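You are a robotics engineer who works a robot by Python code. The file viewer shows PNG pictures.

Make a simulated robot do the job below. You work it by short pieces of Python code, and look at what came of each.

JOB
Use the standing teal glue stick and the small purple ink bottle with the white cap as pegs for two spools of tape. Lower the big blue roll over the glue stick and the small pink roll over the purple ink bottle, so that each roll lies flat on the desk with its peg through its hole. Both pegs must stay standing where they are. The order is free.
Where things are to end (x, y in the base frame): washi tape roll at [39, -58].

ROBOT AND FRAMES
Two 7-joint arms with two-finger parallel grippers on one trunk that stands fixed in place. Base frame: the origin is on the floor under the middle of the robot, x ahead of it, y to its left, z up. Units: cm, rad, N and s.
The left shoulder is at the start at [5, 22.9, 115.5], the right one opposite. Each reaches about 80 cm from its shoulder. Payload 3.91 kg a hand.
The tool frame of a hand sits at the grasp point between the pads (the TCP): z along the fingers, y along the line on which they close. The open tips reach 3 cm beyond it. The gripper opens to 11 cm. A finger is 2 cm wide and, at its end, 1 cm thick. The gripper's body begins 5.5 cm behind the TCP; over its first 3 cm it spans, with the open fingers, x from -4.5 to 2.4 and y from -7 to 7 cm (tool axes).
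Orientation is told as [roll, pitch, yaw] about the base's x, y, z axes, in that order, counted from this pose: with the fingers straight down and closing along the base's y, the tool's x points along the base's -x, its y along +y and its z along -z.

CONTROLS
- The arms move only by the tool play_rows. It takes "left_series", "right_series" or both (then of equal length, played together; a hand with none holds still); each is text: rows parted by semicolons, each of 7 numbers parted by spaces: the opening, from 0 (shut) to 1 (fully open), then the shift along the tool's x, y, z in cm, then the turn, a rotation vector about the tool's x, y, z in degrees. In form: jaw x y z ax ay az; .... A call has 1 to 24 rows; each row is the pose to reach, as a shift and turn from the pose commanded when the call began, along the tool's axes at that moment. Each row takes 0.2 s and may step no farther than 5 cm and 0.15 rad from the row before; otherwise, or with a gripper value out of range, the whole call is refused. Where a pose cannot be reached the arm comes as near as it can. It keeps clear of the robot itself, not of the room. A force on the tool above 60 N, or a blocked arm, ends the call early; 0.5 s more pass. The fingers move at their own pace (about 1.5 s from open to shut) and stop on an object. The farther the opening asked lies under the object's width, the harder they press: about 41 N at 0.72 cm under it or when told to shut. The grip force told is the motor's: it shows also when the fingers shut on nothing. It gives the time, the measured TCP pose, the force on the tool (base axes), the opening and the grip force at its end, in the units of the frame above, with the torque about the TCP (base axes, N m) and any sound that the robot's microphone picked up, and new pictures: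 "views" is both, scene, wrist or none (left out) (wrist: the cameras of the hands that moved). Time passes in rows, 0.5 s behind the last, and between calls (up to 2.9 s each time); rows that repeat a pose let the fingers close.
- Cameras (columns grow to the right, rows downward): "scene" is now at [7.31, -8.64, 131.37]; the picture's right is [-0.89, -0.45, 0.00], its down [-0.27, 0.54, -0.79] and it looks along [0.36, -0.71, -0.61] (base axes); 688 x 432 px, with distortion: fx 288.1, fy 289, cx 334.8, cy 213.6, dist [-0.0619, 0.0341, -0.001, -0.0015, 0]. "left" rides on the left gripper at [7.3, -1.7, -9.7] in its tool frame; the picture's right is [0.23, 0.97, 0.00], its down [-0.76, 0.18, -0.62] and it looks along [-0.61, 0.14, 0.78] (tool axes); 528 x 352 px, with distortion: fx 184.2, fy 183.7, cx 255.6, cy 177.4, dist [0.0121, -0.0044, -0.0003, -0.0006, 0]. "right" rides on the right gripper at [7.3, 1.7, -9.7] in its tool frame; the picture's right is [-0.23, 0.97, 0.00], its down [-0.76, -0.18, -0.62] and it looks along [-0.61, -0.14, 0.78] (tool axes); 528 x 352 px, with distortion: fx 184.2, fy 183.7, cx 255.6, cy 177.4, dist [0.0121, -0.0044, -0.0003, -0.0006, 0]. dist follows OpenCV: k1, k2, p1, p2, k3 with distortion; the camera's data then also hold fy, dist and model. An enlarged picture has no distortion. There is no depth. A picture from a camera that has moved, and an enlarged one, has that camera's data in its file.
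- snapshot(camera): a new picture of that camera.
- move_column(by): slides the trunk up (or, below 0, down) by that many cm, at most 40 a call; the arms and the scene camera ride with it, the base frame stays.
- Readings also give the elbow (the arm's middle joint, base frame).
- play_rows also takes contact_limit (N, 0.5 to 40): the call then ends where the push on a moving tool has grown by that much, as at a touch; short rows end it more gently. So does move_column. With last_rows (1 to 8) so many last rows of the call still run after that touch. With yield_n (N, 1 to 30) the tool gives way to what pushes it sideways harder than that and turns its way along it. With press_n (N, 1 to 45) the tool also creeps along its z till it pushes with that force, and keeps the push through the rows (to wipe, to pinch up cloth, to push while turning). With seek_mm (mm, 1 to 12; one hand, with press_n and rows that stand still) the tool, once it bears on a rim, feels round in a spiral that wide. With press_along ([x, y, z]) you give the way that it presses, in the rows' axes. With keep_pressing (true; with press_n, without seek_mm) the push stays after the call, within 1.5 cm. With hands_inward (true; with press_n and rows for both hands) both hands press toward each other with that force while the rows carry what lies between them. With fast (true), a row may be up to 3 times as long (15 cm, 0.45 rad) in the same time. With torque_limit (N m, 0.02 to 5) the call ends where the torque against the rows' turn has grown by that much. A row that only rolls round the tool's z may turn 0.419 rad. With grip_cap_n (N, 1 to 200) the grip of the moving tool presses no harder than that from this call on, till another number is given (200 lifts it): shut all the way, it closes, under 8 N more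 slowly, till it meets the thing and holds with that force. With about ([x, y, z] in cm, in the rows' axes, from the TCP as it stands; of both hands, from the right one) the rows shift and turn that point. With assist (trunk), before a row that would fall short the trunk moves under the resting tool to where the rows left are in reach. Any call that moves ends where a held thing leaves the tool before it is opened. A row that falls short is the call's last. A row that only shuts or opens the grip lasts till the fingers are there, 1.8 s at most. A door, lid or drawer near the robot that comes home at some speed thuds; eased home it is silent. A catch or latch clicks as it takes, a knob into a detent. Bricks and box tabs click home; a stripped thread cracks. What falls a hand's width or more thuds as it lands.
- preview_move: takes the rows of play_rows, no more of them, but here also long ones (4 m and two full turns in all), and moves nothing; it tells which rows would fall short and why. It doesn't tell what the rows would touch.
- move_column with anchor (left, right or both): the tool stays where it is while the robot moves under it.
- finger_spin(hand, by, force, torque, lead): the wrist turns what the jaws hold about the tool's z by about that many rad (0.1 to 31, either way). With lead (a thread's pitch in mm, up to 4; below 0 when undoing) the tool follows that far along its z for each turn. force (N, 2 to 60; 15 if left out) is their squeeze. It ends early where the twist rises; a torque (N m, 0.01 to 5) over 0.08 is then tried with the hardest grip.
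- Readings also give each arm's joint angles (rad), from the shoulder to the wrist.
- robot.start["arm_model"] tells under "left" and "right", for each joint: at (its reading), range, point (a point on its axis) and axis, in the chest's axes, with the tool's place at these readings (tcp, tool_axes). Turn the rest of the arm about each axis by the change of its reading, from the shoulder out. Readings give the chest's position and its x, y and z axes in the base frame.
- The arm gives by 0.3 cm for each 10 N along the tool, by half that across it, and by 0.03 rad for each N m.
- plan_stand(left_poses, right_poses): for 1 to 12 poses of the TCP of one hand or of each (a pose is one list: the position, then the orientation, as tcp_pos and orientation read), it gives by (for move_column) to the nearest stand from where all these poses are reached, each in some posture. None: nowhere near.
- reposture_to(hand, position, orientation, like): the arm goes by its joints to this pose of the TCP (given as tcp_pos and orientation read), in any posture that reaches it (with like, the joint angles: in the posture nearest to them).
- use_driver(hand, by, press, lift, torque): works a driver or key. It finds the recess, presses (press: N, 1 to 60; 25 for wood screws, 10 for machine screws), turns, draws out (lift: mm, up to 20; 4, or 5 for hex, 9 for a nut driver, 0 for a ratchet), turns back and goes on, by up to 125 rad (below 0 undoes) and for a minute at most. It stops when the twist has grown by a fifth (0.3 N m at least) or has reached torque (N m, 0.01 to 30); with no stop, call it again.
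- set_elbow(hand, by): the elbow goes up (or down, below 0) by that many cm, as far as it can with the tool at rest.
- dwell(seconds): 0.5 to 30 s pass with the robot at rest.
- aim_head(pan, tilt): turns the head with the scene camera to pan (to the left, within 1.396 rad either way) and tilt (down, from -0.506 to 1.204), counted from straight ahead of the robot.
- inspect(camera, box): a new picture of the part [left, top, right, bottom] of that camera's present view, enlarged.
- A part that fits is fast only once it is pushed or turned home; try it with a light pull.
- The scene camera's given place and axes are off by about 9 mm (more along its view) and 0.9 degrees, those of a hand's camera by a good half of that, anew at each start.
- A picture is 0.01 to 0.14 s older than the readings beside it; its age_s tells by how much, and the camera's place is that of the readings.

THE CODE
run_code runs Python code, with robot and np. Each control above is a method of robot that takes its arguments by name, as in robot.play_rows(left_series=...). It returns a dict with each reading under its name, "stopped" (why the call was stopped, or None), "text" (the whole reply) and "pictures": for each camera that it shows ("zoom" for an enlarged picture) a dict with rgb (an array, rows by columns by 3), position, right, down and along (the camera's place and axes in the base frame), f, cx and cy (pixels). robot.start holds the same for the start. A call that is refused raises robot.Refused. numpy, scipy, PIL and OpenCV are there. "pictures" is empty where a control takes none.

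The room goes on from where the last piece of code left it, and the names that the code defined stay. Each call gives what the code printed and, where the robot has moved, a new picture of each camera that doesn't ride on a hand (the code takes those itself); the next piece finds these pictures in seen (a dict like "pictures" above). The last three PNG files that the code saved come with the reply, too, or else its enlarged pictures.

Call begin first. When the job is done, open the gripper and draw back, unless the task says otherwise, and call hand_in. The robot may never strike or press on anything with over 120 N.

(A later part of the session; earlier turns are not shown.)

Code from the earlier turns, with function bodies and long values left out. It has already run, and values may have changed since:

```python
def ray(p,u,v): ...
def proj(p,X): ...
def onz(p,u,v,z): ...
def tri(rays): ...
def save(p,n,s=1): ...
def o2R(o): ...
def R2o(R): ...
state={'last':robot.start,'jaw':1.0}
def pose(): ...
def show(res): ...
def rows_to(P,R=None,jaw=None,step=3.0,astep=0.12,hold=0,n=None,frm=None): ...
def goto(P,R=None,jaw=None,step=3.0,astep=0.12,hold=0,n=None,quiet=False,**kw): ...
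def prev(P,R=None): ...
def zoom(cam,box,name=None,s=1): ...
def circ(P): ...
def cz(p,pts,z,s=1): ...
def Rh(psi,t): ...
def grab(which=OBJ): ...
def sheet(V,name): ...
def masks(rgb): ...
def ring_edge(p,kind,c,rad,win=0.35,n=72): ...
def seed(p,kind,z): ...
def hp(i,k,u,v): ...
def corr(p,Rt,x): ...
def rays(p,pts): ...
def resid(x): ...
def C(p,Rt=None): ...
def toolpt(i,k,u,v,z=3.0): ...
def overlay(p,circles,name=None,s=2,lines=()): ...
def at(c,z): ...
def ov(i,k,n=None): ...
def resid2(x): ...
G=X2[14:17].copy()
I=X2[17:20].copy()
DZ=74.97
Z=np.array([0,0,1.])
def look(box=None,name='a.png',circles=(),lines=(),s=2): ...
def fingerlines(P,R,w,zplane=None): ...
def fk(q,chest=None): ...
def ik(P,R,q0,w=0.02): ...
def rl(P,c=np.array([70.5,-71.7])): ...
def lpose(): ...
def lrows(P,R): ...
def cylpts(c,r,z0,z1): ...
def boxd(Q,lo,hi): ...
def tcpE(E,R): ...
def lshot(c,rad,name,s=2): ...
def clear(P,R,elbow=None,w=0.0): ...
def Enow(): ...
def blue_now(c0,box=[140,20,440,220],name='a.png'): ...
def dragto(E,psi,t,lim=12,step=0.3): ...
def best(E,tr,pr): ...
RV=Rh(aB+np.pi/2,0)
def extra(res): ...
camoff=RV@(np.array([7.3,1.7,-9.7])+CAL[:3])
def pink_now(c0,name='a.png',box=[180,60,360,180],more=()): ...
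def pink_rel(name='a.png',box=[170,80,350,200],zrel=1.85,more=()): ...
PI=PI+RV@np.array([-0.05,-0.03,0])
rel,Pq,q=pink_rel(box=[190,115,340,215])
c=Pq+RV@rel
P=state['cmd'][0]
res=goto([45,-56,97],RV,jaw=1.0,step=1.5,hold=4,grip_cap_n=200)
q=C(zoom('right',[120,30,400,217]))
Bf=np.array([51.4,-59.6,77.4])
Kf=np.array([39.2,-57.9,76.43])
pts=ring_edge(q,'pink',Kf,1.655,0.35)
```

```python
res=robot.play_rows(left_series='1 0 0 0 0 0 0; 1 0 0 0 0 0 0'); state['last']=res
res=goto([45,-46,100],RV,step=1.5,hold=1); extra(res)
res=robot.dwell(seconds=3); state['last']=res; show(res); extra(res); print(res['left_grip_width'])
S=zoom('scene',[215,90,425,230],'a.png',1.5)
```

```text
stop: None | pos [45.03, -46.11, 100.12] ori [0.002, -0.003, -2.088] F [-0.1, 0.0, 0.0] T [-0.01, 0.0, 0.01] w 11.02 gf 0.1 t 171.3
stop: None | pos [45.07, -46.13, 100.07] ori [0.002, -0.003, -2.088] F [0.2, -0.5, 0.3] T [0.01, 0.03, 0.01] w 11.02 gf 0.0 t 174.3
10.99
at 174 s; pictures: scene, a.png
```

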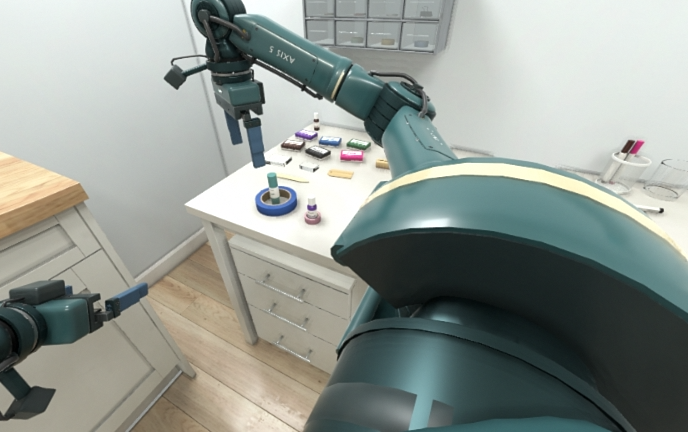

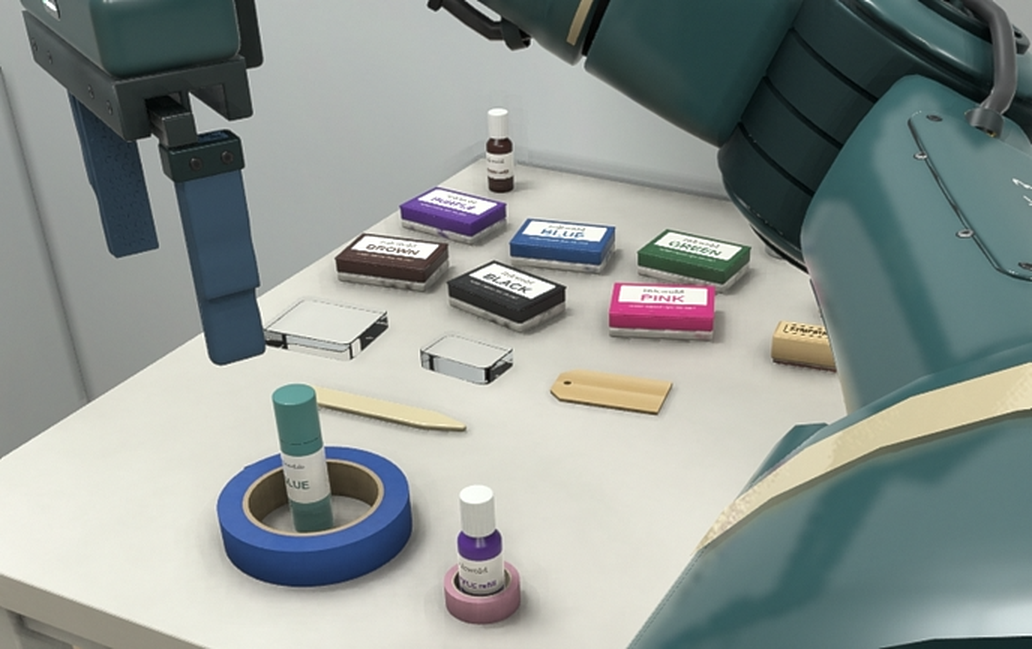

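Request:
hand_in()

```text
Handed in.
```

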